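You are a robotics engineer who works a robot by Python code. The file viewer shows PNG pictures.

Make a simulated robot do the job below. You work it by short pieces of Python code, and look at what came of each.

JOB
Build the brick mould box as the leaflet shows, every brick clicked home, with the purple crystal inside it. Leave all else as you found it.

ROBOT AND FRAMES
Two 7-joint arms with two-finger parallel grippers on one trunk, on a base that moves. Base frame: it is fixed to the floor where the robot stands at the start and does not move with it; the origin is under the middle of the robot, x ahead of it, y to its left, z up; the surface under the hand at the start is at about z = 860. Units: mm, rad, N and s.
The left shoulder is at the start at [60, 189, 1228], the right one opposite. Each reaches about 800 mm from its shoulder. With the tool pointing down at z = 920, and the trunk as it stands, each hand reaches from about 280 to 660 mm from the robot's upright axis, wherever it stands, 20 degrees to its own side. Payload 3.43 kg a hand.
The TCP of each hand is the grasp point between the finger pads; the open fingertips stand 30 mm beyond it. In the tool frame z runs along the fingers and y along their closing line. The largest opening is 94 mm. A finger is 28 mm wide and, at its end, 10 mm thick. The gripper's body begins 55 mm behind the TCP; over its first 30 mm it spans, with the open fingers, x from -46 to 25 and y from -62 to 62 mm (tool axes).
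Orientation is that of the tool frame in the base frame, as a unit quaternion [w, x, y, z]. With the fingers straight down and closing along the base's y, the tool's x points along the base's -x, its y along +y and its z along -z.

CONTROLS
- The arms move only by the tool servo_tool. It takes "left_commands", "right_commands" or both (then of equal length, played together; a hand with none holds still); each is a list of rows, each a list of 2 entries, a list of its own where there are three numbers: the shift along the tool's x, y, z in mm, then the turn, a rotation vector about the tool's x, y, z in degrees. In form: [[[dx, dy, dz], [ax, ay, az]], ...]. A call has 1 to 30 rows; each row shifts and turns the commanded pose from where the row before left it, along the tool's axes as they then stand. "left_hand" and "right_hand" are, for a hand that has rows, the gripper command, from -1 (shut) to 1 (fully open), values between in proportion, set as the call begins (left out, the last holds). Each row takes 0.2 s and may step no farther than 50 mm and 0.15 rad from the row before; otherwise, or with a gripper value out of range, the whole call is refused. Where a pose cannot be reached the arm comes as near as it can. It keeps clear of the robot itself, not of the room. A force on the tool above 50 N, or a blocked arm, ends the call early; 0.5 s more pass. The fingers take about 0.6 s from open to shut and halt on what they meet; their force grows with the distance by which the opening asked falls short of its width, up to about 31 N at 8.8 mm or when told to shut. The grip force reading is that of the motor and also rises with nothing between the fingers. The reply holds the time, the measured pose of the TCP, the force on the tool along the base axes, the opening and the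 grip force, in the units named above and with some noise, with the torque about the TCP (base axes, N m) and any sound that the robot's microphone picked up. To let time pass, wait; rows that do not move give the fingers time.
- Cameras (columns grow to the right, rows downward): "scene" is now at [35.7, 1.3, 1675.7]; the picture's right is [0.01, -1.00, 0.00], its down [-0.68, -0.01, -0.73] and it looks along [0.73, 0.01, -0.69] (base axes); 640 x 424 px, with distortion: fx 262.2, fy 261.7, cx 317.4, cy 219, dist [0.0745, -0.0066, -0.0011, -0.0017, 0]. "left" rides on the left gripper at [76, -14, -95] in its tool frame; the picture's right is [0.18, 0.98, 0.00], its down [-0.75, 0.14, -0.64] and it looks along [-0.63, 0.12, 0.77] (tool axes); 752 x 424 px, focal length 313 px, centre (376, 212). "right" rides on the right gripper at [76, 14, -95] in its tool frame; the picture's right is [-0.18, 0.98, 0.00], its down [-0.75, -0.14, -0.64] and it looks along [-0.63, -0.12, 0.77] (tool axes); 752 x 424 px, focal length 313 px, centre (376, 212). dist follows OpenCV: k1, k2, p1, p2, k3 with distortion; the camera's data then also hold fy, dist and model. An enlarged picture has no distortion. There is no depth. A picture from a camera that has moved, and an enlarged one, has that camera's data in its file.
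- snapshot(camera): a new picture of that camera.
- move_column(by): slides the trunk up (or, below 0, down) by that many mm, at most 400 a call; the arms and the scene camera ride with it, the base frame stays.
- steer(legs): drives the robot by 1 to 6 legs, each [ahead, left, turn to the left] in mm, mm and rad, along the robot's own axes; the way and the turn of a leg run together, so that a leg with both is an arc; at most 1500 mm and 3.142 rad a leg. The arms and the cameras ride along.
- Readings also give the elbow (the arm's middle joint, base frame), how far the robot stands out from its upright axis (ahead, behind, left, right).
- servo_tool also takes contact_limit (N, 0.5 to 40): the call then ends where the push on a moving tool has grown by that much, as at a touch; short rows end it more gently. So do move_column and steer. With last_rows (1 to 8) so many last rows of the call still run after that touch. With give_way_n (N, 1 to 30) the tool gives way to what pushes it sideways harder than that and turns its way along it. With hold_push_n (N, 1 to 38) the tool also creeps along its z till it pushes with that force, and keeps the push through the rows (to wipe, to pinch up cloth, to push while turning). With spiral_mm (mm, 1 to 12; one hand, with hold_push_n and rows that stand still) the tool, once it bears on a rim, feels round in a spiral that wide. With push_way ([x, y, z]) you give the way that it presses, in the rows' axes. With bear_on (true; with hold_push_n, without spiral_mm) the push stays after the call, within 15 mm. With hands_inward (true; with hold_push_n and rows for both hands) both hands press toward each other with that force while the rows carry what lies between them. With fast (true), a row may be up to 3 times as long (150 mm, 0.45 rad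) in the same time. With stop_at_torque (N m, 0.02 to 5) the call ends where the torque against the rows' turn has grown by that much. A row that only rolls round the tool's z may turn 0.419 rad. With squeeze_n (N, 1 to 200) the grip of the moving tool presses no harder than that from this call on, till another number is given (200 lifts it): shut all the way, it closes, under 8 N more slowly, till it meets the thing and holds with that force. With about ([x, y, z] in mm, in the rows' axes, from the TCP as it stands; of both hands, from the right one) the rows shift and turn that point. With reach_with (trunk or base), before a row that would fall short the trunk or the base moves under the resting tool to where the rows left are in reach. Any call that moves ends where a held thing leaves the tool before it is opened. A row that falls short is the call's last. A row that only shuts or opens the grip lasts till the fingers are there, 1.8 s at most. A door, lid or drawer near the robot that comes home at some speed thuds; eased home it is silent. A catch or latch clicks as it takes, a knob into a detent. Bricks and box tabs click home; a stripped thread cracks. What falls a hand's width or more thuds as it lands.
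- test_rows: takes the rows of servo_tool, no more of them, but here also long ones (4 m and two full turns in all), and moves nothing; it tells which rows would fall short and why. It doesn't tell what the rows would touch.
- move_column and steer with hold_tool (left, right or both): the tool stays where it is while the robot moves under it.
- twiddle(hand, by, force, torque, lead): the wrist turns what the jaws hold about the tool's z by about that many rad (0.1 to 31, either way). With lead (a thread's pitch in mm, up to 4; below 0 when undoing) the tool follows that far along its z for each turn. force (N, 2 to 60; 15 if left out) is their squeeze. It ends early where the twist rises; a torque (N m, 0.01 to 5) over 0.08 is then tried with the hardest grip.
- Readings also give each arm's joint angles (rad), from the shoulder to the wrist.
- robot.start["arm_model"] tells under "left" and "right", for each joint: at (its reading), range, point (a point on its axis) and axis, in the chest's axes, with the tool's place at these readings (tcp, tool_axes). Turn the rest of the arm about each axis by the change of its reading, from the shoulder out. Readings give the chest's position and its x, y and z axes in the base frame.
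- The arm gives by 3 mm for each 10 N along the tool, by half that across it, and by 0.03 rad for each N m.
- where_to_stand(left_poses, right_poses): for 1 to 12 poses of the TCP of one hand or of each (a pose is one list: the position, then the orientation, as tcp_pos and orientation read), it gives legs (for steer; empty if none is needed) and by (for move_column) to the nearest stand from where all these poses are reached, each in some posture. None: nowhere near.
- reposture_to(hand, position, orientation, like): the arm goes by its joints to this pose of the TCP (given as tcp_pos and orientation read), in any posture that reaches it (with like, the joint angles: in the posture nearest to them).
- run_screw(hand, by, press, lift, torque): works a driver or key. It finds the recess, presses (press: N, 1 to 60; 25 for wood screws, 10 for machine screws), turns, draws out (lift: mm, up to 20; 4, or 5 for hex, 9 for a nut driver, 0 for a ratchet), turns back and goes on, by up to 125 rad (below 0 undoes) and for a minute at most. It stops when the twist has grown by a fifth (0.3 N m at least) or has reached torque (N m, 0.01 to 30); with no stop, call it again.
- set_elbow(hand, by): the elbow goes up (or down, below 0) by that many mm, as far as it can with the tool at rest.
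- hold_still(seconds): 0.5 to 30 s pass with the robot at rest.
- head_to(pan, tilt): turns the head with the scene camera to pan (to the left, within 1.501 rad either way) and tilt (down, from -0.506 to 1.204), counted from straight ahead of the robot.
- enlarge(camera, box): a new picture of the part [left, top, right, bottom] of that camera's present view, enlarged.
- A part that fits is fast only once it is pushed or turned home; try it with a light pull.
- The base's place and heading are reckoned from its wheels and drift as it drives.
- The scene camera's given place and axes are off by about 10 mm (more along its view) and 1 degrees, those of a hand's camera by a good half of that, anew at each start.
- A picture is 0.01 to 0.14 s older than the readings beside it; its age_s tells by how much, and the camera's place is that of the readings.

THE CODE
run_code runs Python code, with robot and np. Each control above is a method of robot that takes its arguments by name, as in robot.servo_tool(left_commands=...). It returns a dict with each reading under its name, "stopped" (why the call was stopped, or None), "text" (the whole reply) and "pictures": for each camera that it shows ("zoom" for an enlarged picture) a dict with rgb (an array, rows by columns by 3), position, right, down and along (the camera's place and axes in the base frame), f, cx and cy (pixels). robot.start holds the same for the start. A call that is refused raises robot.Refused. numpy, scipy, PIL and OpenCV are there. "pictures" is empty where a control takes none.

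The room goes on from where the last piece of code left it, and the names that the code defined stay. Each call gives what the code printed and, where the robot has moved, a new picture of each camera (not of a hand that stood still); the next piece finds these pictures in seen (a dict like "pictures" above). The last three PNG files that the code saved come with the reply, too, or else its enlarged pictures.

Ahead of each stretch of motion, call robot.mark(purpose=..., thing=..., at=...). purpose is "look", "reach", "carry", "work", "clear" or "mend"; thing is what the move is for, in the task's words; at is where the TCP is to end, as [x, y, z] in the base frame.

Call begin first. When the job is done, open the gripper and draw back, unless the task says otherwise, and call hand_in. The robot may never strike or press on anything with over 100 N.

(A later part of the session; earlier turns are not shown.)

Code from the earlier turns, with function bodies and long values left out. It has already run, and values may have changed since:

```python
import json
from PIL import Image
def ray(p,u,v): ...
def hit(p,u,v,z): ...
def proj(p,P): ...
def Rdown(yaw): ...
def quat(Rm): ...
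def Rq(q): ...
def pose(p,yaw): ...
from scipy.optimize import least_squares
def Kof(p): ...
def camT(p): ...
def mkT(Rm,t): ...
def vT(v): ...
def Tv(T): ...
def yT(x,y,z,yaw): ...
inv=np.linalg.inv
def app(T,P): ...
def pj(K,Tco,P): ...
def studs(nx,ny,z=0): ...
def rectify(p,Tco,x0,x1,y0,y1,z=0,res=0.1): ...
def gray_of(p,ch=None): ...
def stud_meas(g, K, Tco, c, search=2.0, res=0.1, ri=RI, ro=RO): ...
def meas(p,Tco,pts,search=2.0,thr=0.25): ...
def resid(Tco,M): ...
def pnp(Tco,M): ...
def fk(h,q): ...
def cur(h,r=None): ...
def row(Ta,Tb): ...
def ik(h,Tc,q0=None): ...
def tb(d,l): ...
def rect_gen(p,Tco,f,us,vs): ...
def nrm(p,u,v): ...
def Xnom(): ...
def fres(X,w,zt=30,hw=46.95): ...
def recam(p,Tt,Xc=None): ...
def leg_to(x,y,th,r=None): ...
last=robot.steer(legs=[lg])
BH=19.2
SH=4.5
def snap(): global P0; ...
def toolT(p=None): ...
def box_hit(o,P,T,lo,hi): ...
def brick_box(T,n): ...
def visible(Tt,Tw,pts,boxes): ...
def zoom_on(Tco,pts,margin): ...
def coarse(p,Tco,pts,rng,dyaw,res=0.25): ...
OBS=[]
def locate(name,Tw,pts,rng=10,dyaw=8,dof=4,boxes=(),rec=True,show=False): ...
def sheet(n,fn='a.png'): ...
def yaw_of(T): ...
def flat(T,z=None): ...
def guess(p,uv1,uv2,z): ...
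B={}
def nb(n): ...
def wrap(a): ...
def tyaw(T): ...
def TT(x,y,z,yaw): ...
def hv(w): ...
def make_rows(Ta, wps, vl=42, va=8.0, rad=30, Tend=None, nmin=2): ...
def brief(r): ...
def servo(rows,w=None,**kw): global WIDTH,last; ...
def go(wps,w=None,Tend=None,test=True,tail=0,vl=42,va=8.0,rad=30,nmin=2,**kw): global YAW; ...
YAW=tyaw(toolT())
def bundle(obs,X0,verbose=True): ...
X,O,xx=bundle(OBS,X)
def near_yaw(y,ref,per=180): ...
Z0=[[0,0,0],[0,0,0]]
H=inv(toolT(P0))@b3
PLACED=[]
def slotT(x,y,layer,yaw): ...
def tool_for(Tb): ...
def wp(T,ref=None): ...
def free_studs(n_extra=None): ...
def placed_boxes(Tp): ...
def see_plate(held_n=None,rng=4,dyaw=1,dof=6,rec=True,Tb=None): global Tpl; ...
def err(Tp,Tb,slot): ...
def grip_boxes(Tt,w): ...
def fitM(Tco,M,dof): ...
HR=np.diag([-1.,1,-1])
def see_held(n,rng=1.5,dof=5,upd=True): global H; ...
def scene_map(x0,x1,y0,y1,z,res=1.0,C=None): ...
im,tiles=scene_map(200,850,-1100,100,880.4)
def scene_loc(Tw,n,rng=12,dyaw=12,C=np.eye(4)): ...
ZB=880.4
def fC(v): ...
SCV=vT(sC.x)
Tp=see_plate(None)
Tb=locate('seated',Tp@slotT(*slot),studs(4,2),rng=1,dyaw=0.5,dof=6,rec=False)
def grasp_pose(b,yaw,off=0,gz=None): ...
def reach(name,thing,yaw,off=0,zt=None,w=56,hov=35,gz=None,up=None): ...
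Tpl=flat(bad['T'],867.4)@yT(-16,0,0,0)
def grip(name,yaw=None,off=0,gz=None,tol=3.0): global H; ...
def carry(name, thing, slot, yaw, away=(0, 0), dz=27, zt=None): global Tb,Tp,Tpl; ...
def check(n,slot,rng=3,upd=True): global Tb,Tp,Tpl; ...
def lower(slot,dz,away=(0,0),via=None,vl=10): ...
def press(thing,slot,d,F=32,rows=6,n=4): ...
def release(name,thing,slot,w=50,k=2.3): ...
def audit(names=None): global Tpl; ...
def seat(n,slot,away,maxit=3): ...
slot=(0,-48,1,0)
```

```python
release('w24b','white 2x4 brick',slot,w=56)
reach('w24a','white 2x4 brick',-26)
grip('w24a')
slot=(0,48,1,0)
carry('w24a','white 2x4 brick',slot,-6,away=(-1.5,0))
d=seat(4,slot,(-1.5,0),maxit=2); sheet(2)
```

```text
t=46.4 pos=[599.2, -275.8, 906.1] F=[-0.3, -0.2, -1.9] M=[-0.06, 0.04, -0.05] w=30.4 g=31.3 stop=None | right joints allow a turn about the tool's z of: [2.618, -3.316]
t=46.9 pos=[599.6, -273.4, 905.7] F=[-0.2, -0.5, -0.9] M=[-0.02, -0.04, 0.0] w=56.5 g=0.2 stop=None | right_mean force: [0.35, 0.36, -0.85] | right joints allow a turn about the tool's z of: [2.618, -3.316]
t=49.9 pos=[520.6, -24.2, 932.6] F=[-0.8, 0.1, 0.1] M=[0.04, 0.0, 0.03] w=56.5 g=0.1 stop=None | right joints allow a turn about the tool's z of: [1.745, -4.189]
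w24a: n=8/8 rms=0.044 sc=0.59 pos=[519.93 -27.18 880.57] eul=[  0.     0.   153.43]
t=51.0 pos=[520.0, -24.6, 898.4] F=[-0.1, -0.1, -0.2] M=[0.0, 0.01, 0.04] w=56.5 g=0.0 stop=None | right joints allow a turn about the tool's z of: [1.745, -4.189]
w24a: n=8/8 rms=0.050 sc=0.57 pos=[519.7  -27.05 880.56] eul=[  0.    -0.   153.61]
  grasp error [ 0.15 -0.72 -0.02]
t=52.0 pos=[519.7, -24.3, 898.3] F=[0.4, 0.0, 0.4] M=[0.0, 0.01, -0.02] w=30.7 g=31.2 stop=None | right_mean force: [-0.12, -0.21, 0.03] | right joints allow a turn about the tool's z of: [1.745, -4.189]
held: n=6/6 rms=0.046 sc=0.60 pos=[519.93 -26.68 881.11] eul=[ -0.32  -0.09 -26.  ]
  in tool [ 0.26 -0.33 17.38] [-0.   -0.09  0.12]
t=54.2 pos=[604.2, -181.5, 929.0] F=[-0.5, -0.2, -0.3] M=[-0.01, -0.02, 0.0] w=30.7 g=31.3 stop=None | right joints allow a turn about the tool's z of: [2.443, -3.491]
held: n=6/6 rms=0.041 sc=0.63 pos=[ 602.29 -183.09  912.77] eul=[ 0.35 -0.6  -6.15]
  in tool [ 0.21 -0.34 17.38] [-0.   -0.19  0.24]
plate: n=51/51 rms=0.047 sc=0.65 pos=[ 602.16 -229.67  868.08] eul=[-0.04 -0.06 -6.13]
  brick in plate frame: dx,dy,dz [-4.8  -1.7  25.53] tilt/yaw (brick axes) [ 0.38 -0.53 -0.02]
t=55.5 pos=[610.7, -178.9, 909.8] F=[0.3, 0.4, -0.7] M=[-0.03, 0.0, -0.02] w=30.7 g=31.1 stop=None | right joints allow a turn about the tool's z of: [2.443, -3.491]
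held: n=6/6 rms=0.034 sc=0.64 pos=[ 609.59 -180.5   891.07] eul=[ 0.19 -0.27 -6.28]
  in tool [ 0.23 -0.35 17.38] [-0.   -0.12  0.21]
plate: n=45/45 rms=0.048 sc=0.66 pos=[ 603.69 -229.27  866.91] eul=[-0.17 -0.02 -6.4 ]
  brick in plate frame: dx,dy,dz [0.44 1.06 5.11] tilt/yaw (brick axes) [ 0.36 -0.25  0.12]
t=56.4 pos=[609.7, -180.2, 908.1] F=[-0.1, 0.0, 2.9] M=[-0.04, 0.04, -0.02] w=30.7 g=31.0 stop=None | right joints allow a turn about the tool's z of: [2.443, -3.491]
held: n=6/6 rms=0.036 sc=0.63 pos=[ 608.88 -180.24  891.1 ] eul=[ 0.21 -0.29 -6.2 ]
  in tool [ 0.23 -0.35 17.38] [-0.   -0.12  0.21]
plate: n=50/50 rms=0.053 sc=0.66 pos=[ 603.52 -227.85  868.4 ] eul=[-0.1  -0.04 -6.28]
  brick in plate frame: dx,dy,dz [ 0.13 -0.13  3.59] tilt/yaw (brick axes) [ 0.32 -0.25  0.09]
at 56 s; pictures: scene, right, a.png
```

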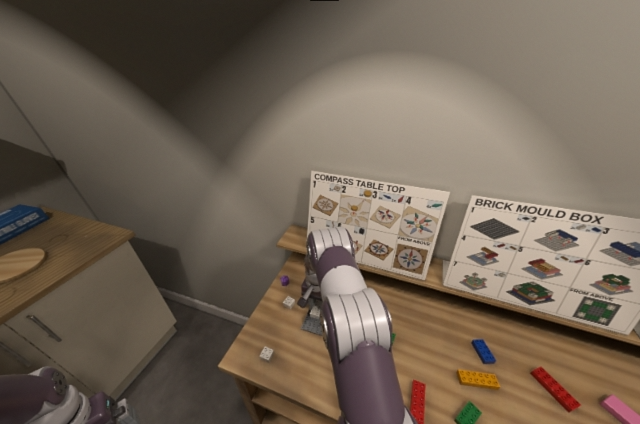

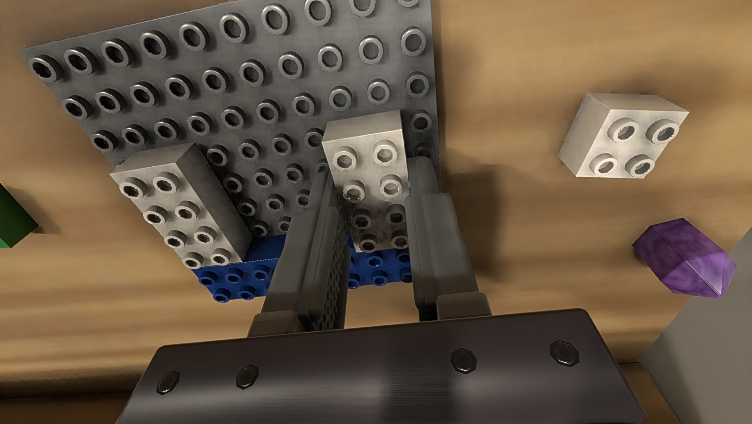

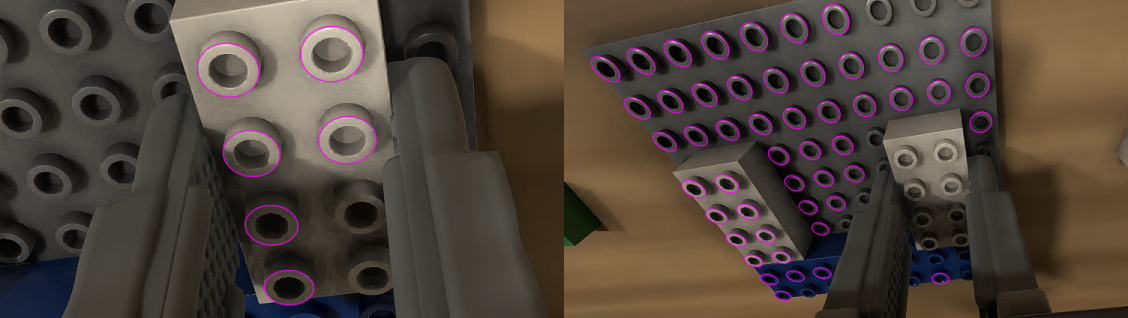

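```python
ok,d=press('white 2x4 brick',slot,[0,0])
import os,glob
print(sorted(glob.glob('*'))[:14])
im=Image.open('007_zoom.png'); print(im.info,im.size)
```

```text
t=57.8 pos=[610.4, -181.0, 904.4] F=[-3.5, -4.1, 31.1] M=[-0.24, 0.26, 0.0] w=30.7 g=31.0 stop=None | right_mean force: [-2.84, -2.19, 21.82] | right joints allow a turn about the tool's z of: [2.443, -3.491] | heard: click
held: n=6/6 rms=0.037 sc=0.64 pos=[ 609.06 -180.17  887.52] eul=[ 0.03 -0.25 -6.18]
  in tool [ 0.2  -0.31 17.25] [-0.    0.03  0.29]
plate: n=51/51 rms=0.048 sc=0.66 pos=[ 603.59 -227.99  868.29] eul=[-0.12  0.05 -6.33]
  brick in plate frame: dx,dy,dz [0.14 0.1  0.13] tilt/yaw (brick axes) [ 0.15 -0.3   0.16]
['a.png', 'b.png', 'now.json', 'pics', 'printed.txt']
Traceback (most recent call last):
  File "code46", line 4, in <module>
    im=Image.open('007_zoom.png'); print(im.info,im.size)
FileNotFoundError: [Errno 2] No such file or directory: '007_zoom.png'
at 58 s; pictures: scene, right, 358_zoom.png, 359_zoom.png
```

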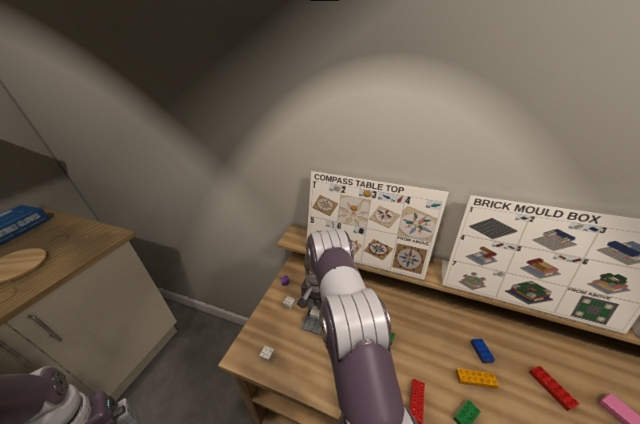

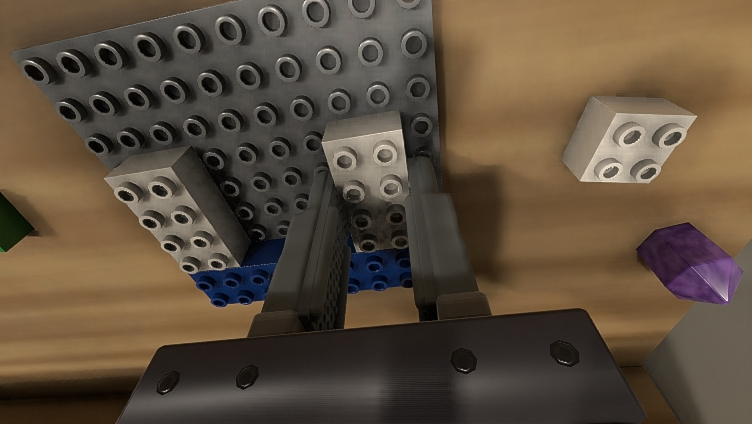

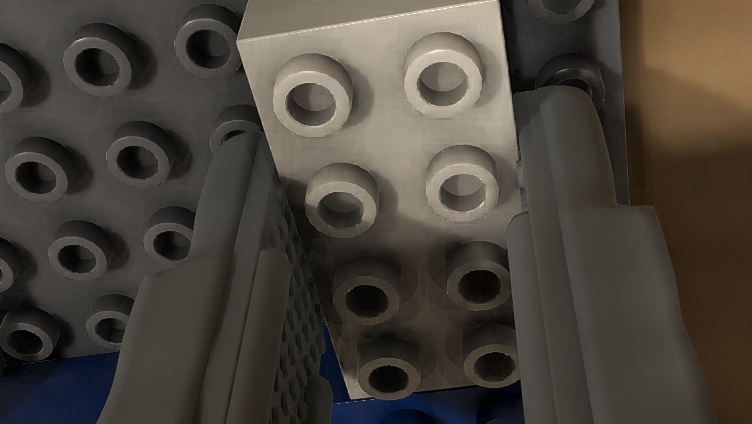

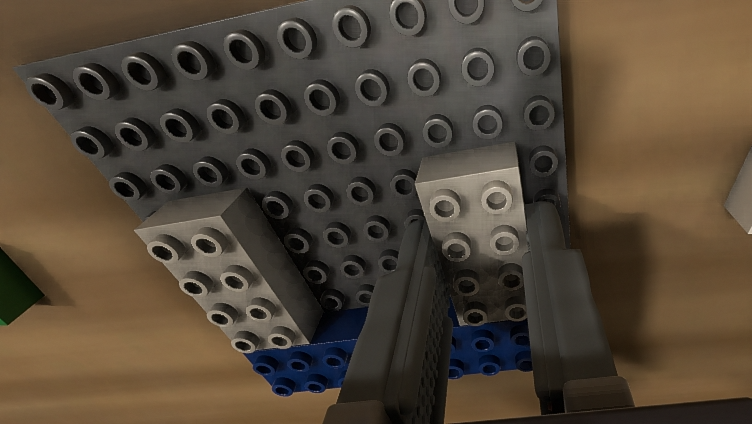

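```python
zc1=robot.enlarge(camera='right',box=[572,210,752,312])['pictures']['zoom']; zc1=recam(zc1,toolT(P0)); Tp_c1=Tp.copy()
Image.fromarray(np.clip((zc1['rgb']/255.)**0.7*255*1.2,0,255).astype(np.uint8)).save('a.png')
f=glob.glob('pics/007*'); print(f); im=Image.open(f[0]); print(im.info,im.size)
```

```text
['pics/007_zoom.json', 'pics/007_zoom.png']
Traceback (most recent call last):
  File "code47", line 3, in <module>
    f=glob.glob('pics/007*'); print(f); im=Image.open(f[0]); print(im.info,im.size)
                                           ~~~~~~~~~~^^^^^^
PIL.UnidentifiedImageError: cannot identify image file 'pics/007_zoom.json'
at 58 s; pictures: a.png
```

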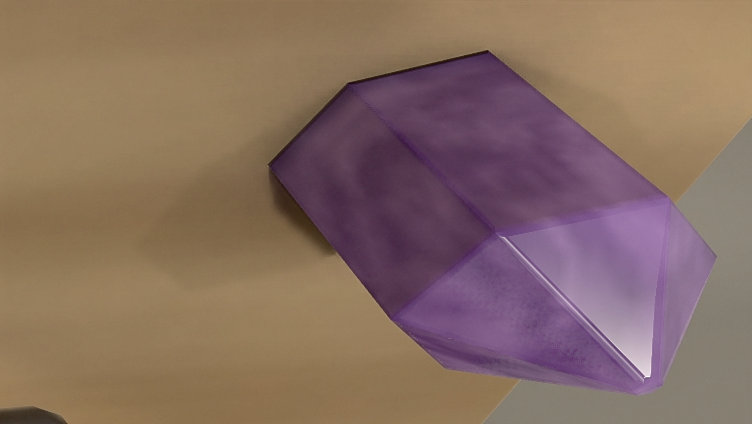

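```python
ZT=Tp[2,3]+13.0-BH-SH; print('table',ZT)
def cry_pts(v):
    x,y,yw,r0,r1,h1,h2=v; a=np.radians(yw+60*np.arange(6)); u=np.stack([np.cos(a),np.sin(a),0*a],1)
    return np.array([x,y,ZT])+u*r0,np.array([x,y,ZT+h1])+u*r1,np.array([x,y,ZT+h2])
bot=[(268,165),(349,82),(488,50)]; top=[(392,320),(498,235),(671,199),(717,258),None,(446,368)]
print([hit(zc1,*q,ZT).round(1) for q in bot])
def fc(v,sg):
    b_,t_,ap=cry_pts(v); R=[]
    for i,q in enumerate(bot): R.append(proj(zc1,b_[(sg*i)%6])[0]-q)
    for i,q in enumerate(top):
        if q: R.append(proj(zc1,t_[(sg*i)%6])[0]-q)
    R.append(proj(zc1,ap)[0]-(648,386)); return np.concatenate(R)
best=min(((least_squares(fc,[695,-30,y0,16,18,25,40],args=(sg,)),sg) for y0 in(-120,-60,0,180) for sg in(1,-1)),key=lambda t:t[0].cost); print(best[0].x.round(1),best[0].fun.round(0),best[1]); CRY=best[0].x.copy()
j=json.load(open('pics/007_zoom.json')); print(j); p7=dict(j); p7['rgb']=np.array(Image.open('pics/007_zoom.png').convert('RGB'))
S01=O[('plate',1)]@inv(O[('plate',0)]); Tc=S01@camT(p7)@SCV
p7.update(position=Tc[:3,3],right=Tc[:3,0],down=Tc[:3,1],along=Tc[:3,2])
for k,a_,b_ in (('gr4',(286,352),(307,320)),('gr3',(335,240),(361,219)),('blue4',(243,293),(266,263)),('w22d',(319,179),(334,180))):
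    g=guess(p7,a_,b_,ZB); pts=studs(nb(k),2); Tco=coarse(p7,inv(Tc)@g,pts,10,15); M=meas(p7,Tco,pts,1.5,0.15); Tco,e=fitM(Tco,M,3); B[k]=flat(Tc@Tco); print(k,g[:2,3].round(),B[k][:2,3].round(1),round(yaw_of(B[k]),1),len(M),e.mean().round(2))
print('pink',hit(p7,258,140,ZB-8).round())
sh=np.array(last['chest position'])+np.array(last['chest axes']).T@[59,-189,0]; print(sh)
for k,v in B.items(): print(k,round(np.linalg.norm(v[:2,3]-sh[:2])),round(np.degrees(np.arctan2(*(v[:2,3]-sh[:2])[::-1]))),round(yaw_of(v)))
```

```text
table 857.5902654985997
[array([711. , -40.8, 857.6]), array([695.2, -33.7, 857.6]), array([693.8, -16.8, 857.6])]
[709.2 -23.9 -84.9  17.   17.9  28.2  42.9] [ 0. -1. -0.  0.  1.  0.  1. -0. -0. -2. -1. -0.  0.  0.  1.  2. -1.  1.] -1
{'position': [20.8, -59.6, 1685.7], 'right': [-0.6035, -0.7974, 0.0007], 'down': [-0.4837, 0.3654, -0.7953], 'along': [0.6339, -0.4803, -0.6062], 'f': 1014.6, 'cx': -107.2, 'cy': 73.3, 'age_s': 0.09}
gr4 [ 300. -764.] [ 299.1 -764.6] -74.3 8 0.07
gr3 [ 350. -932.] [ 350.5 -931.9] -88.3 8 0.08
blue4 [ 371. -795.] [ 373.5 -799.2] -80.7 6 0.15
w22d [ 411. -983.] [ 412.5 -986.9] -151.8 4 0.07
pink [ 507. -990.  872.]
[ 181.4721 -372.5417 1231.672 ]
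blue1 257 28 10
w24b 354 36 144
w24a 484 46 153
or1 289 -1 74
gr2 387 -6 73
w22b 397 52 81
w22a 531 35 72
blue3 422 -25 -65
blue2 522 -39 17
or2 431 -43 -83
red2 591 -55 34
red1 254 -30 -9
gr1 330 -49 -41
gr4 409 -73 -74
gr3 584 -73 -88
blue4 468 -66 -81
w22d 656 -69 -152
at 58 s; pictures: none, as the robot has not moved
```

```python
def orient(name,yaw,per=180):
    b=B[name]; B[name]=yT(*b[:3,3],near_yaw(yaw_of(b),yaw,per))
release('w24a','white 2x4 brick',slot,w=56,k=2.45)
orient('blue2',17)
reach('blue2','blue 2x4 brick',17,off=-17)
for k in ('or2','red2','gr1'):
    T=locate(k,B[k],studs(nb(k),2),rng=7,dyaw=3)
grip('blue2',off=-17,tol=1.8)
slot=(-48,32,1,90)
carry('blue2','blue 2x4 brick',slot,84,away=(-1.5,0)); sheet(2)
```

```text
t=58.6 pos=[610.4, -179.6, 904.5] F=[-1.2, 1.1, 4.4] M=[-0.18, -0.02, -0.06] w=30.7 g=31.0 stop=None | right joints allow a turn about the tool's z of: [2.443, -3.491]
t=59.2 pos=[610.4, -182.2, 905.1] F=[-0.1, 0.2, 0.0] M=[0.02, 0.0, -0.02] w=56.3 g=0.0 stop=None | right joints allow a turn about the tool's z of: [2.443, -3.491]
t=63.7 pos=[570.0, -707.6, 933.7] F=[0.3, 0.2, 0.5] M=[-0.01, 0.01, 0.01] w=56.3 g=0.1 stop=None | right joints allow a turn about the tool's z of: [4.014, -1.92]
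blue2: n=8/8 rms=0.036 sc=0.57 pos=[ 583.46 -703.62  880.39] eul=[ 0.    0.   17.06]
or2: n=6/6 rms=0.029 sc=0.65 pos=[ 495.96 -666.9   880.39] eul=[  0.     0.   -83.41]
red2: n=6/6 rms=0.017 sc=0.61 pos=[ 523.41 -854.14  880.  ] eul=[ 0.    0.   33.53]
gr1 not visible
t=64.9 pos=[566.0, -707.5, 896.0] F=[0.9, -0.7, -0.9] M=[0.02, -0.02, 0.01] w=56.3 g=0.0 stop=None | right joints allow a turn about the tool's z of: [4.014, -1.92]
blue2: n=8/8 rms=0.029 sc=0.59 pos=[ 583.79 -704.02  879.91] eul=[ 0.    0.   17.08]
  grasp error [-0.45 -1.62 -2.05]
t=65.7 pos=[568.5, -710.1, 899.7] F=[-0.6, 0.0, 0.5] M=[0.01, 0.02, 0.03] w=56.3 g=0.0 stop=None | right joints allow a turn about the tool's z of: [4.014, -1.92]
blue2: n=8/8 rms=0.037 sc=0.57 pos=[ 583.42 -704.63  880.26] eul=[ 0.    0.   17.01]
t=66.5 pos=[568.5, -710.2, 899.6] F=[0.0, 0.0, 1.1] M=[0.01, 0.01, 0.01] w=30.6 g=31.0 stop=None | right_mean force: [-0.22, -0.26, 0.35] | right joints allow a turn about the tool's z of: [4.014, -1.92]
held: n=5/5 rms=0.028 sc=0.55 pos=[ 584.08 -705.7   879.92] eul=[ 0.23  0.13 16.5 ]
  in tool [-16.87  -0.37  18.05] [ 0.    0.09 -0.55]
t=70.2 pos=[552.7, -205.5, 933.2] F=[0.8, -0.4, -0.2] M=[-0.01, 0.01, -0.01] w=30.6 g=30.6 stop=None | right joints allow a turn about the tool's z of: [4.014, -1.92]
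held: n=5/5 rms=0.053 sc=0.58 pos=[ 554.71 -189.02  914.04] eul=[-0.4   0.18 84.02]
  in tool [-17.09  -0.4   18.33] [-0.   -0.2  -0.57]
plate: n=51/52 rms=0.068 sc=0.58 pos=[ 604.21 -226.78  868.09] eul=[-0.15 -0.08 -6.3 ]
  brick in plate frame: dx,dy,dz [-5.28 -0.03 26.91] tilt/yaw (brick axes) [-0.31  0.03  0.32]
at 70 s; pictures: scene, right, a.png
```

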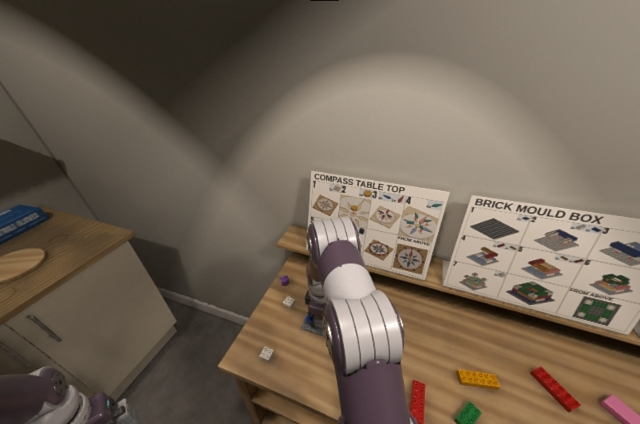

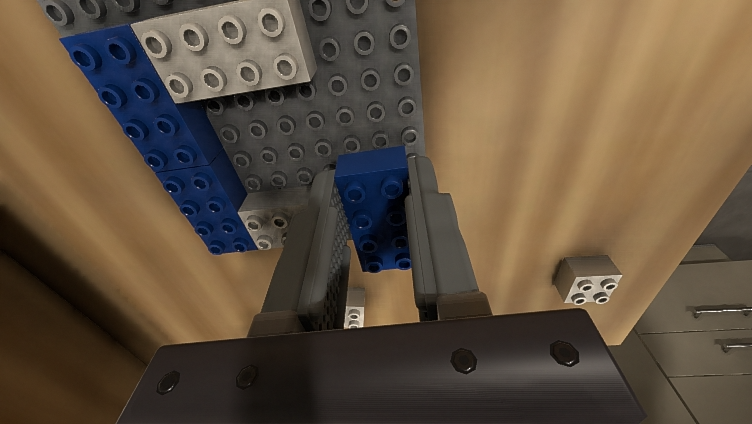

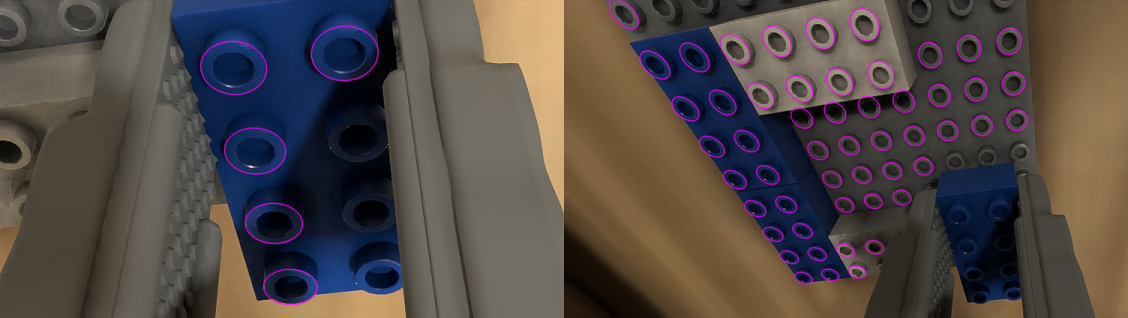

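```python
d=seat(4,slot,(-1.5,0),maxit=2); sheet(2)
```

```text
t=71.3 pos=[559.4, -205.8, 908.9] F=[0.1, 0.4, 2.3] M=[0.04, 0.03, -0.04] w=30.6 g=30.5 stop=None | right joints allow a turn about the tool's z of: [4.014, -1.92]
held: n=5/5 rms=0.035 sc=0.58 pos=[ 560.51 -189.87  891.83] eul=[-0.28  0.5  83.45]
  in tool [-16.76  -0.3   17.97] [ 0.    0.02 -0.52]
plate: n=44/44 rms=0.064 sc=0.58 pos=[ 604.68 -227.26  868.46] eul=[-0.13 -0.12 -6.7 ]
  brick in plate frame: dx,dy,dz [-0.18 -0.06  4.34] tilt/yaw (brick axes) [-0.16  0.37  0.14]
t=72.2 pos=[559.9, -204.5, 908.7] F=[-0.4, -1.9, 5.7] M=[0.05, 0.01, 0.01] w=30.6 g=30.9 stop=None | right joints allow a turn about the tool's z of: [4.014, -1.92]
held: n=5/5 rms=0.044 sc=0.58 pos=[ 561.25 -189.73  891.07] eul=[-0.27  0.34 83.53]
  in tool [-16.76  -0.29  17.97] [ 0.    0.01 -0.48]
plate: n=44/44 rms=0.062 sc=0.59 pos=[ 605.64 -226.89  867.91] eul=[-0.02 -0.11 -6.45]
  brick in plate frame: dx,dy,dz [-0.23 -0.07  4.06] tilt/yaw (brick axes) [-0.16  0.32 -0.02]
t=72.9 pos=[559.9, -204.5, 908.6] F=[-0.8, -1.7, 4.8] M=[0.09, -0.03, -0.01] w=30.6 g=31.2 stop=None | right_mean force: [-0.83, -1.57, 5.01] | right joints allow a turn about the tool's z of: [4.014, -1.92]
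held: n=5/5 rms=0.044 sc=0.58 pos=[ 561.17 -189.75  891.  ] eul=[-0.31  0.28 83.52]
  in tool [-16.79  -0.3   18.  ] [-0.   -0.01 -0.47]
plate: n=44/44 rms=0.074 sc=0.58 pos=[ 605.56 -226.91  868.04] eul=[-0.04 -0.08 -6.43]
  brick in plate frame: dx,dy,dz [-0.24 -0.07  3.86] tilt/yaw (brick axes) [-0.22  0.23 -0.05]
at 73 s; pictures: scene, right, a.png
```

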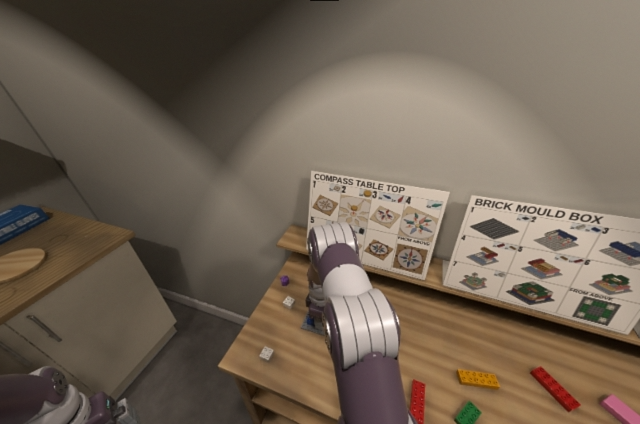

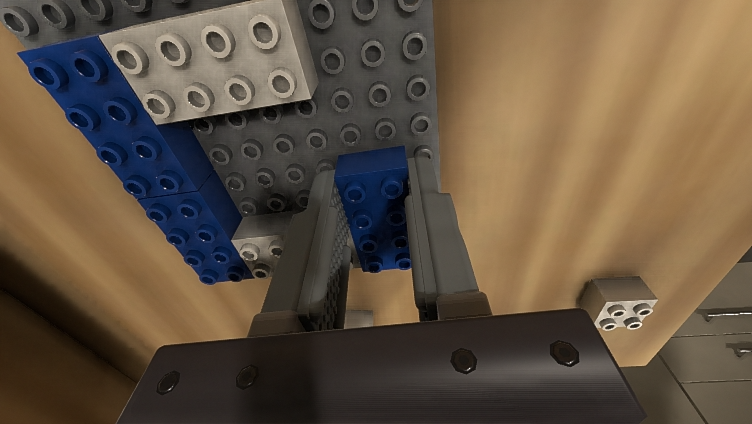

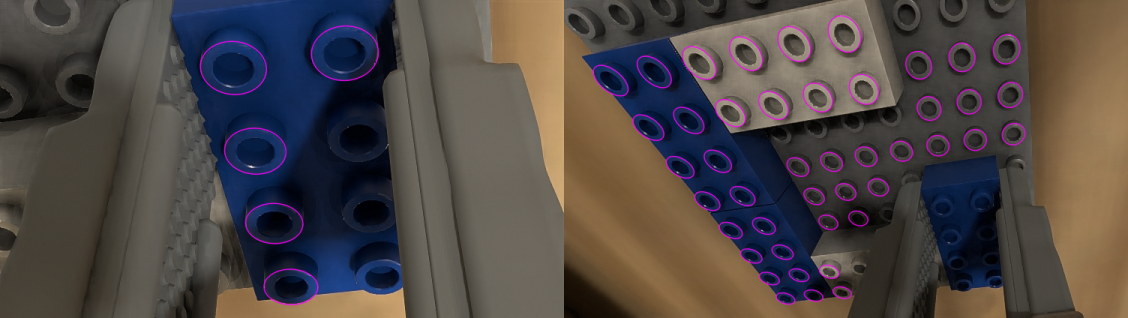

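```python
ok,d=press('blue 2x4 brick',slot,[0,0],F=35)
```

```text
t=74.3 pos=[559.0, -205.5, 904.7] F=[-3.5, -4.7, 33.4] M=[-0.02, 0.09, -0.17] w=30.4 g=30.7 stop=None | right_mean force: [-1.67, -4.39, 24.35] | right joints allow a turn about the tool's z of: [4.014, -1.92] | heard: click
held: n=5/5 rms=0.032 sc=0.59 pos=[ 561.69 -189.23  887.76] eul=[-0.61 -0.13 83.39]
  in tool [-16.86  -0.33  17.95] [-0.   -0.28 -0.24]
plate: n=44/45 rms=0.074 sc=0.58 pos=[ 605.87 -226.48  868.4 ] eul=[-0.02 -0.11 -6.56]
  brick in plate frame: dx,dy,dz [-0.1  -0.05  0.27] tilt/yaw (brick axes) [-0.49 -0.15 -0.05]
at 74 s; pictures: scene, right, 412_zoom.png, 413_zoom.png
```

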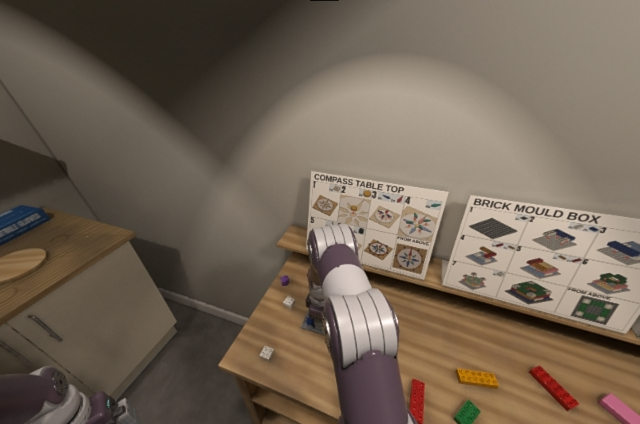

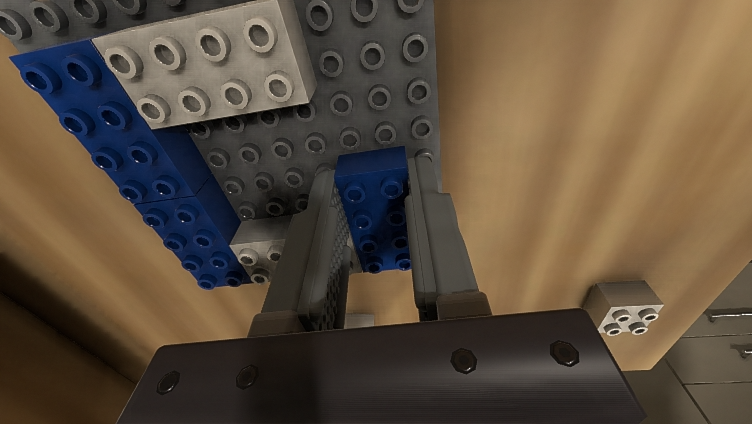

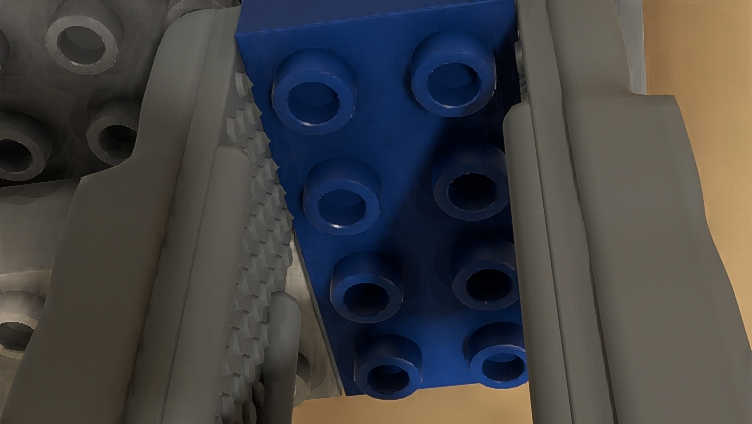

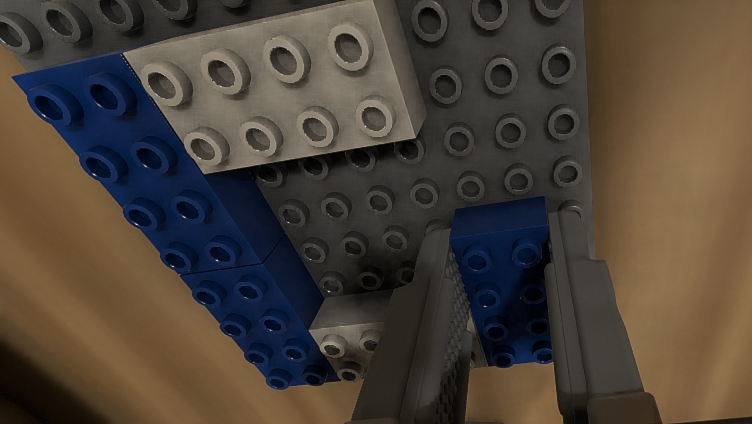

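```python
def grip(name,off=0,gz=None,tol=(3,4,2.5),n_fix=1):
    global H
    n=nb(name); g=grasp_pose(B[name],YAW,off,gz)
    go([g],vl=20,tail=1 if min(tol)<2 else 0); b=B[name]
    for i in range(n_fix+1):
        b=locate(name,b,studs(n,2),rng=4,dyaw=1,rec=False); g=grasp_pose(b,YAW,off,gz); Tt=toolT(P0); d=Tt[:3,:3].T@(np.array(g[:3])-Tt[:3,3])
        print('  grasp error',d.round(2))
        if (np.abs(d)<=tol).all() or i==n_fix: break
        servo([[[float(v) for v in d*0.8],[0,0,0]]])
    c=app(inv(Tt),b[:3,3]); H=mkT(HR,[c[0],0,c[2]])
    servo([Z0],w=0); see_held(n,rng=2)
def seat(n,slot,away,maxit=3,first=True):
    if first: lower(slot,4.4,away=(0.15*np.sign(away[0]),0.15*np.sign(away[1])),via=(away[0],away[1],17))
    d=check(n,slot)
    for i in range(maxit):
        E=inv(Tp@slotT(*slot))@Tb; yw=yaw_of(E); e=np.abs(d[:2]).max()+abs(np.radians(yw))*(n-1)*8*0.7
        if d[2]<3.7 or (e<0.5 and d[2]<4.5): break
        Rt=toolT(P0)[:3,:3].T@Tp[:3,:3]; c=Rt@np.array([-d[0],-d[1],0]); yw=yw if abs(yw)>0.15 else 0
        Fz=last['right_wrist_force'][2]; dn=float(np.clip(d[2]-2.8-max(Fz-0.7,0)/2.3,0,4))
        servo([[[float(c[0]),float(c[1]),0],[0,0,float(yw)*0.8]],[[0,0,dn/2],[0,0,0]],[[0,0,dn/2],[0,0,0]]])
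        d=check(n,slot)
    return d
release('blue2','blue 2x4 brick',slot,w=56,k=2.45)
audit(['blue2','w24b','blue1','blue3'])
orient('blue4',99)
reach('blue4','blue 2x4 brick',99,off=16.5)
for k in ('gr4','gr1','or2','red1'):
    T=locate(k,B[k],studs(nb(k),2),rng=7,dyaw=3)
```

```text
t=75.2 pos=[559.4, -203.3, 905.3] F=[1.0, 0.8, 2.9] M=[0.0, -0.16, -0.04] w=30.4 g=30.9 stop=None | right joints allow a turn about the tool's z of: [4.014, -1.92]
t=76.0 pos=[560.1, -204.5, 905.3] F=[-0.5, 0.3, 0.1] M=[0.01, 0.0, 0.02] w=56.5 g=0.1 stop=None | right joints allow a turn about the tool's z of: [4.014, -1.92]
plate: n=22/23 rms=0.044 sc=0.56 pos=[ 604.18 -226.37  867.91] eul=[-0.02  0.11 -6.03]
blue1: n=7/7 rms=0.034 sc=0.58 pos=[ 654.9  -199.58  887.42] eul=[1.100e-01 2.000e-02 8.395e+01]
  brick in plate frame: dx,dy,dz [-0.41 -0.03  0.41] tilt/yaw (brick axes) [-0.   -0.   -0.02]
blue3: n=8/8 rms=0.022 sc=0.59 pos=[ 648.46 -263.14  887.18] eul=[ 1.100e-01 -4.000e-02  8.402e+01]
  brick in plate frame: dx,dy,dz [-0.13  0.08  0.15] tilt/yaw (brick axes) [ 0.   -0.06  0.05]
w24b: n=8/8 rms=0.012 sc=0.65 pos=[ 599.09 -273.92  887.2 ] eul=[-0.02  0.   -6.04]
  brick in plate frame: dx,dy,dz [-0.1   0.17  0.07] tilt/yaw (brick axes) [-0.   -0.1  -0.01]
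blue2: n=8/8 rms=0.031 sc=0.62 pos=[ 559.73 -189.59  887.53] eul=[ 1.100e-01 -7.000e-02  8.395e+01]
  brick in plate frame: dx,dy,dz [-0.1  -0.1   0.33] tilt/yaw (brick axes) [-0.   -0.08 -0.02]
t=80.3 pos=[371.8, -781.1, 930.1] F=[-0.3, -0.6, -0.2] M=[-0.02, 0.02, 0.02] w=56.5 g=0.1 stop=None | right joints allow a turn about the tool's z of: [5.76, 0.0]
blue4: n=8/8 rms=0.035 sc=0.62 pos=[ 370.12 -799.32  880.28] eul=[ 0.    0.   99.29]
gr4: n=6/6 rms=0.036 sc=0.60 pos=[ 295.57 -764.73  880.04] eul=[  0.     0.   -74.23]
gr1: n=3/3 rms=0.028 sc=0.65 pos=[ 396.69 -620.35  880.4 ] eul=[  0.     0.   -40.76]
or2: n=5/5 rms=0.028 sc=0.62 pos=[ 494.69 -665.21  880.07] eul=[  0.     0.   -83.36]
red1 not visible
at 80 s; pictures: scene, right, 430_zoom.png, 431_zoom.png, 432_zoom.png
```

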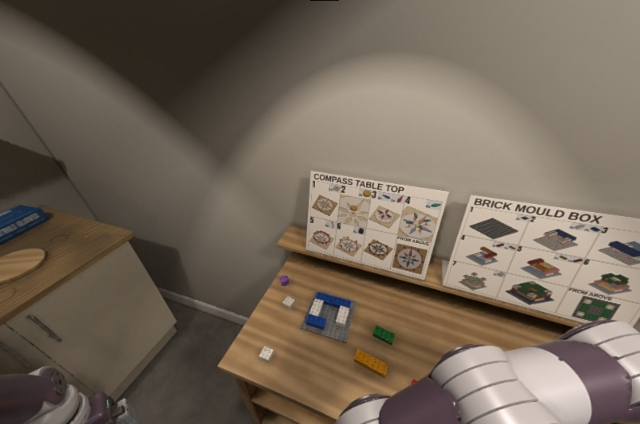

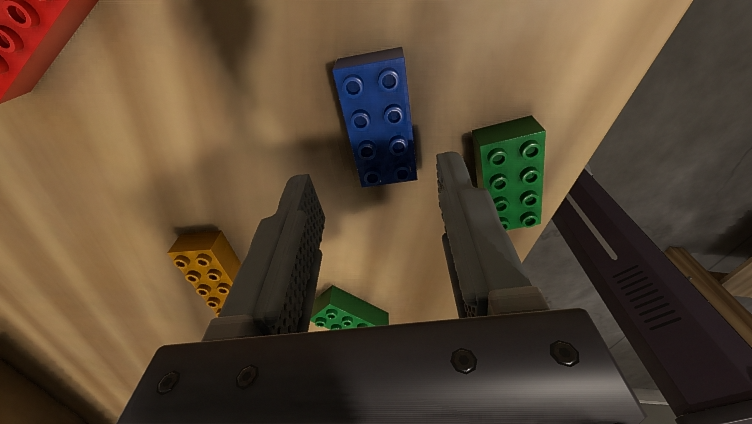

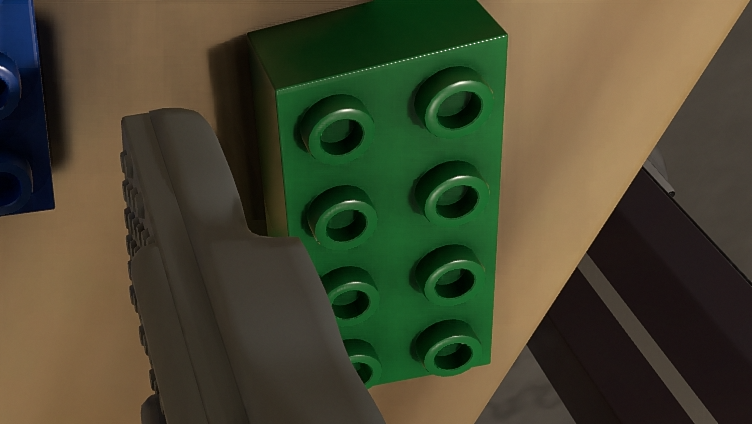

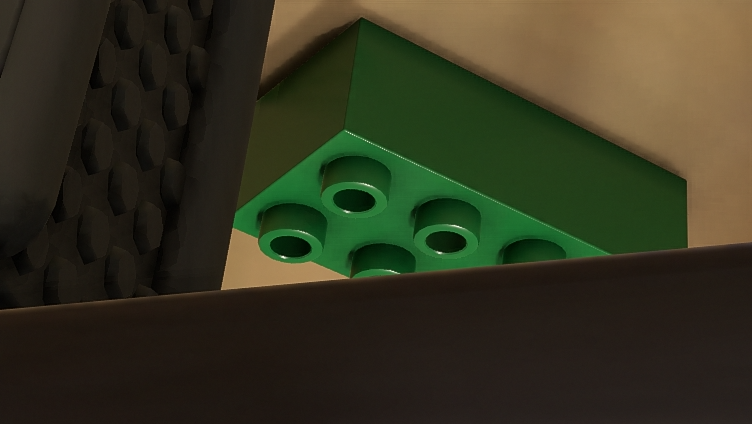

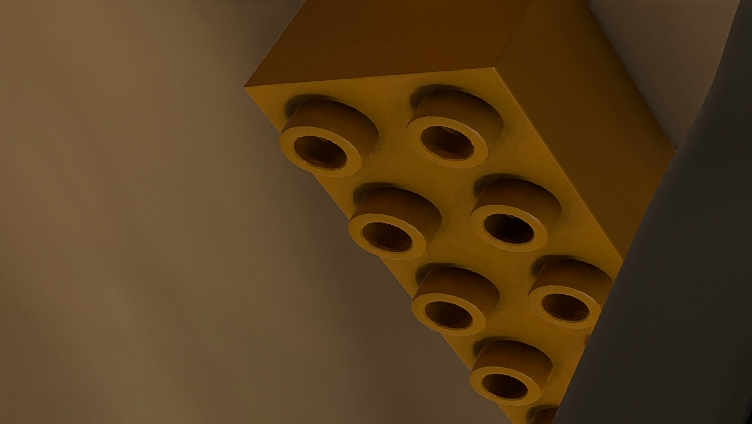

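```python
B['gr4']=flat([o for o in OBS if o['name']=='gr4'][-1]['T'],ZB)
grip('blue4',off=16.5,tol=(0.8,4,2.5))
slot=(-48,-32,1,90)
carry('blue4','blue 2x4 brick',slot,84,away=(-1.5,-0.8)); sheet(2)
```

```text
t=81.4 pos=[369.6, -783.3, 898.8] F=[-0.7, -0.2, 0.3] M=[0.0, 0.03, -0.02] w=56.5 g=0.0 stop=None | right joints allow a turn about the tool's z of: [5.76, 0.0]
blue4: n=8/8 rms=0.026 sc=0.63 pos=[ 370.26 -800.05  881.21] eul=[ 0.   -0.   99.22]
  grasp error [-0.62  0.89  0.03]
t=82.5 pos=[369.6, -783.4, 898.6] F=[0.7, -1.0, -0.1] M=[0.0, 0.0, 0.0] w=30.6 g=31.0 stop=None | right_mean force: [0.07, -0.14, 0.01] | right joints allow a turn about the tool's z of: [5.76, 0.0]
held: n=7/7 rms=0.031 sc=0.64 pos=[ 370.44 -798.93  881.76] eul=[ 2.700e-01 -6.000e-02  9.999e+01]
  in tool [15.4  -0.5  17.12] [-0.    0.28  1.02]
t=86.6 pos=[551.9, -236.2, 927.8] F=[-1.1, 0.1, 0.0] M=[0.0, 0.03, 0.01] w=30.7 g=31.5 stop=None | right joints allow a turn about the tool's z of: [4.014, -1.92]
held: n=7/7 rms=0.022 sc=0.62 pos=[ 549.73 -252.62  911.04] eul=[-0.2   0.45 83.8 ]
  in tool [15.52 -0.41 17.1 ] [-0.    0.44  0.88]
plate: n=38/38 rms=0.076 sc=0.54 pos=[ 604.71 -225.24  867.74] eul=[-0.06 -0.13 -6.04]
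  brick in plate frame: dx,dy,dz [-3.71 -1.05 24.18] tilt/yaw (brick axes) [-0.07  0.39 -0.16]
at 87 s; pictures: scene, right, a.png
```

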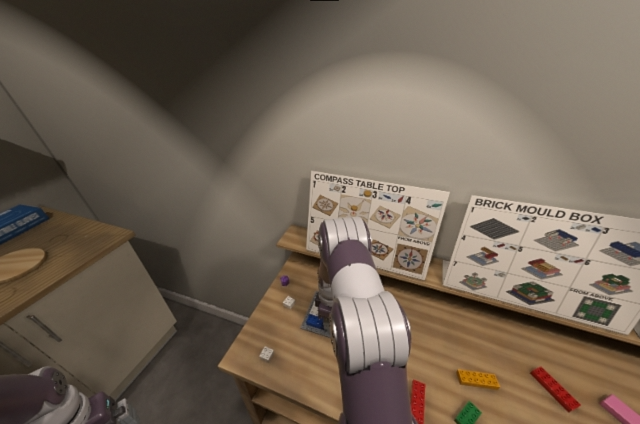

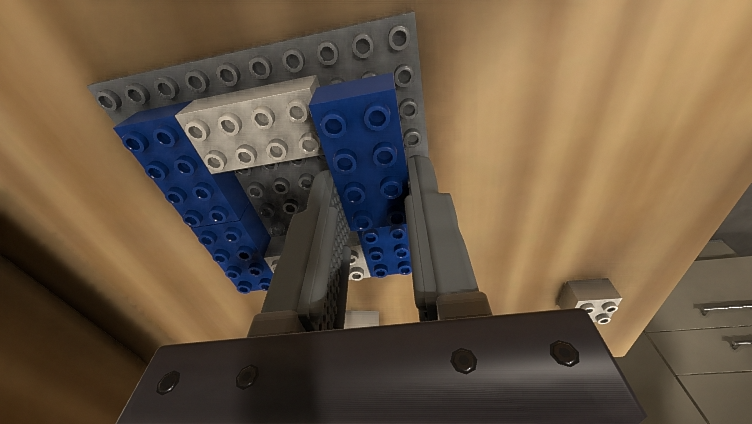

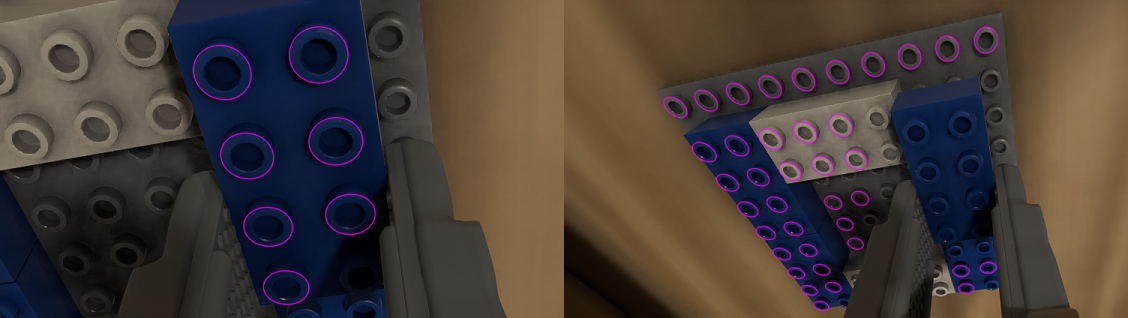

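```python
def ready(n,slot,d):
    yw=yaw_of(inv(Tp@slotT(*slot))@Tb); e=np.abs(d[:2]).max()+abs(np.radians(yw))*(n-1)*8*0.7
    return (d[2]<3.7 and e<0.9) or (e<0.5 and d[2]<4.5)
d=seat(4,slot,(-1.5,-0.9),maxit=2)
if ready(4,slot,d): ok,d=press('blue 2x4 brick',slot,[0,0],F=36)
sheet(2)
```

```text
t=87.7 pos=[556.0, -235.1, 908.7] F=[-1.1, -0.2, -0.5] M=[0.02, 0.02, 0.0] w=30.7 g=31.2 stop=None | right joints allow a turn about the tool's z of: [4.014, -1.745]
held: n=7/7 rms=0.022 sc=0.64 pos=[ 553.5  -252.79  892.04] eul=[-2.000e-02  6.700e-01  8.417e+01]
  in tool [15.54 -0.4  17.07] [-0.    0.48  0.83]
plate: n=40/41 rms=0.080 sc=0.56 pos=[ 604.33 -226.33  867.91] eul=[-0.07 -0.06 -5.97]
  brick in plate frame: dx,dy,dz [0.22 0.36 4.94] tilt/yaw (brick axes) [0.04 0.6  0.14]
t=88.5 pos=[555.4, -236.6, 908.9] F=[0.1, -0.5, 1.9] M=[0.0, -0.04, 0.01] w=30.7 g=30.6 stop=None | right joints allow a turn about the tool's z of: [4.014, -1.745]
held: n=7/7 rms=0.020 sc=0.64 pos=[ 553.36 -253.07  890.18] eul=[-0.09  0.57 84.26]
  in tool [15.54 -0.4  17.05] [-0.    0.48  0.81]
plate: n=41/41 rms=0.076 sc=0.56 pos=[ 604.5  -226.1   867.04] eul=[-0.14  0.   -5.73]
  brick in plate frame: dx,dy,dz [-0.2   0.01  3.86] tilt/yaw (brick axes) [-0.09  0.43 -0.01]
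t=90.0 pos=[555.7, -237.6, 904.4] F=[-2.4, -4.3, 36.5] M=[-0.15, 0.19, 0.17] w=30.7 g=30.7 stop=None | right_mean force: [-1.26, -2.27, 25.51] | right joints allow a turn about the tool's z of: [4.014, -1.745]
held: n=7/7 rms=0.029 sc=0.63 pos=[ 554.93 -252.81  886.99] eul=[-0.31  1.16 84.12]
  in tool [15.43 -0.39 16.86] [-0.01  0.94  0.55]
plate: n=41/42 rms=0.076 sc=0.56 pos=[ 606.01 -226.15  867.11] eul=[-0.03 -0.02 -5.83]
  brick in plate frame: dx,dy,dz [-0.1   0.29  0.69] tilt/yaw (brick axes) [-0.28  1.12 -0.05]
at 90 s; pictures: scene, right, left, a.png
```

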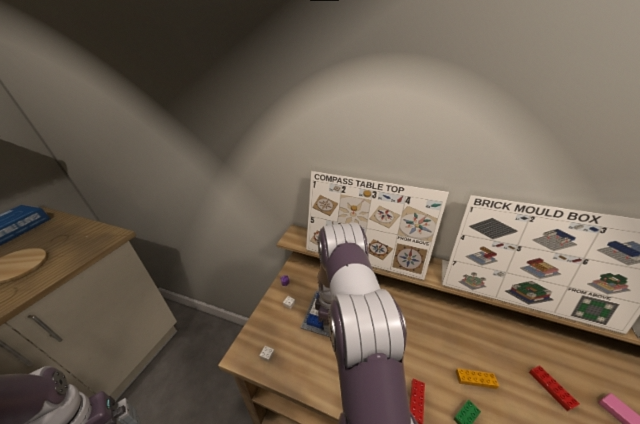

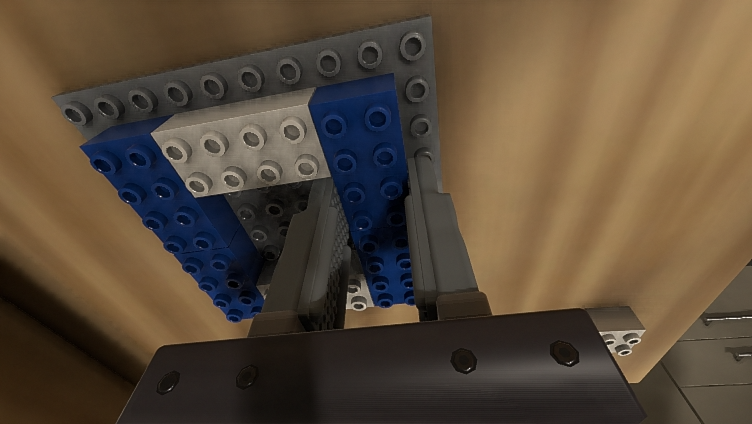

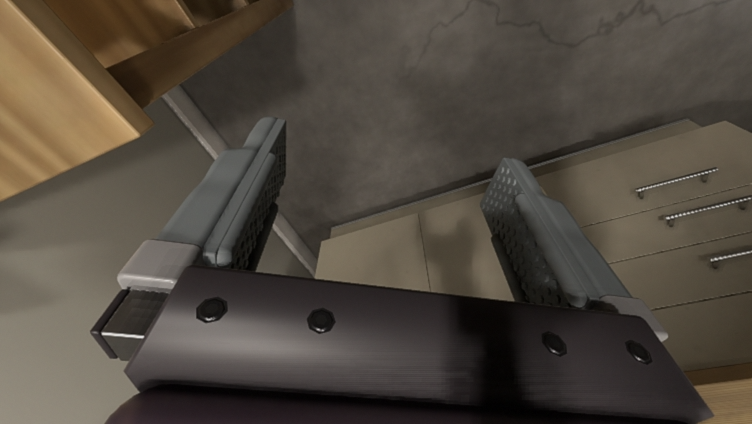

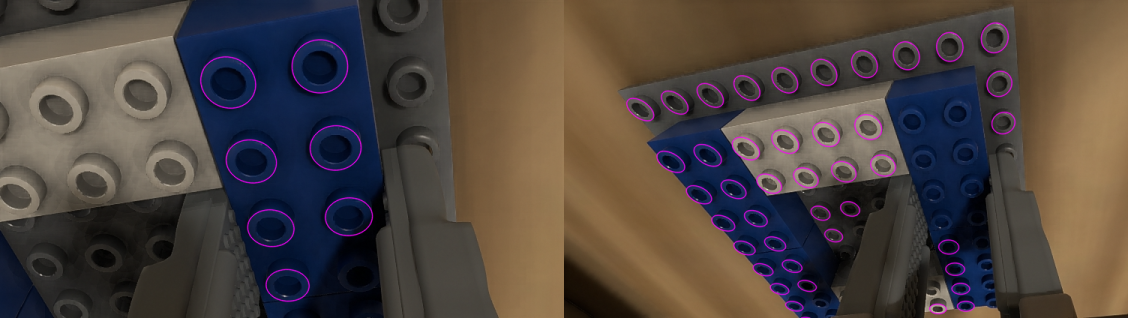

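```python
servo([[[0,0,0],[0,-0.6,0]]]*3+[Z0],hold_push_n=36,about=[-10,0,40])
d=check(4,slot,upd=False)
```

```text
t=91.0 pos=[555.0, -236.7, 904.5] F=[-1.3, -3.6, 34.9] M=[-0.23, 0.14, 0.26] w=30.7 g=31.1 stop=None | right joints allow a turn about the tool's z of: [4.189, -1.745] | heard: click
held: n=7/7 rms=0.028 sc=0.63 pos=[ 553.55 -252.66  886.95] eul=[-0.32  0.26 84.06]
  in tool [15.32 -0.4  16.45] [-0.01  1.56  0.48]
plate: n=42/42 rms=0.080 sc=0.54 pos=[ 604.63 -225.68  867.52] eul=[-0.1   0.07 -5.8 ]
  brick in plate frame: dx,dy,dz [-0.12 -0.03  0.12] tilt/yaw (brick axes) [-0.39  0.16 -0.15]
at 91 s; pictures: scene, 467_zoom.png, 468_zoom.png
```

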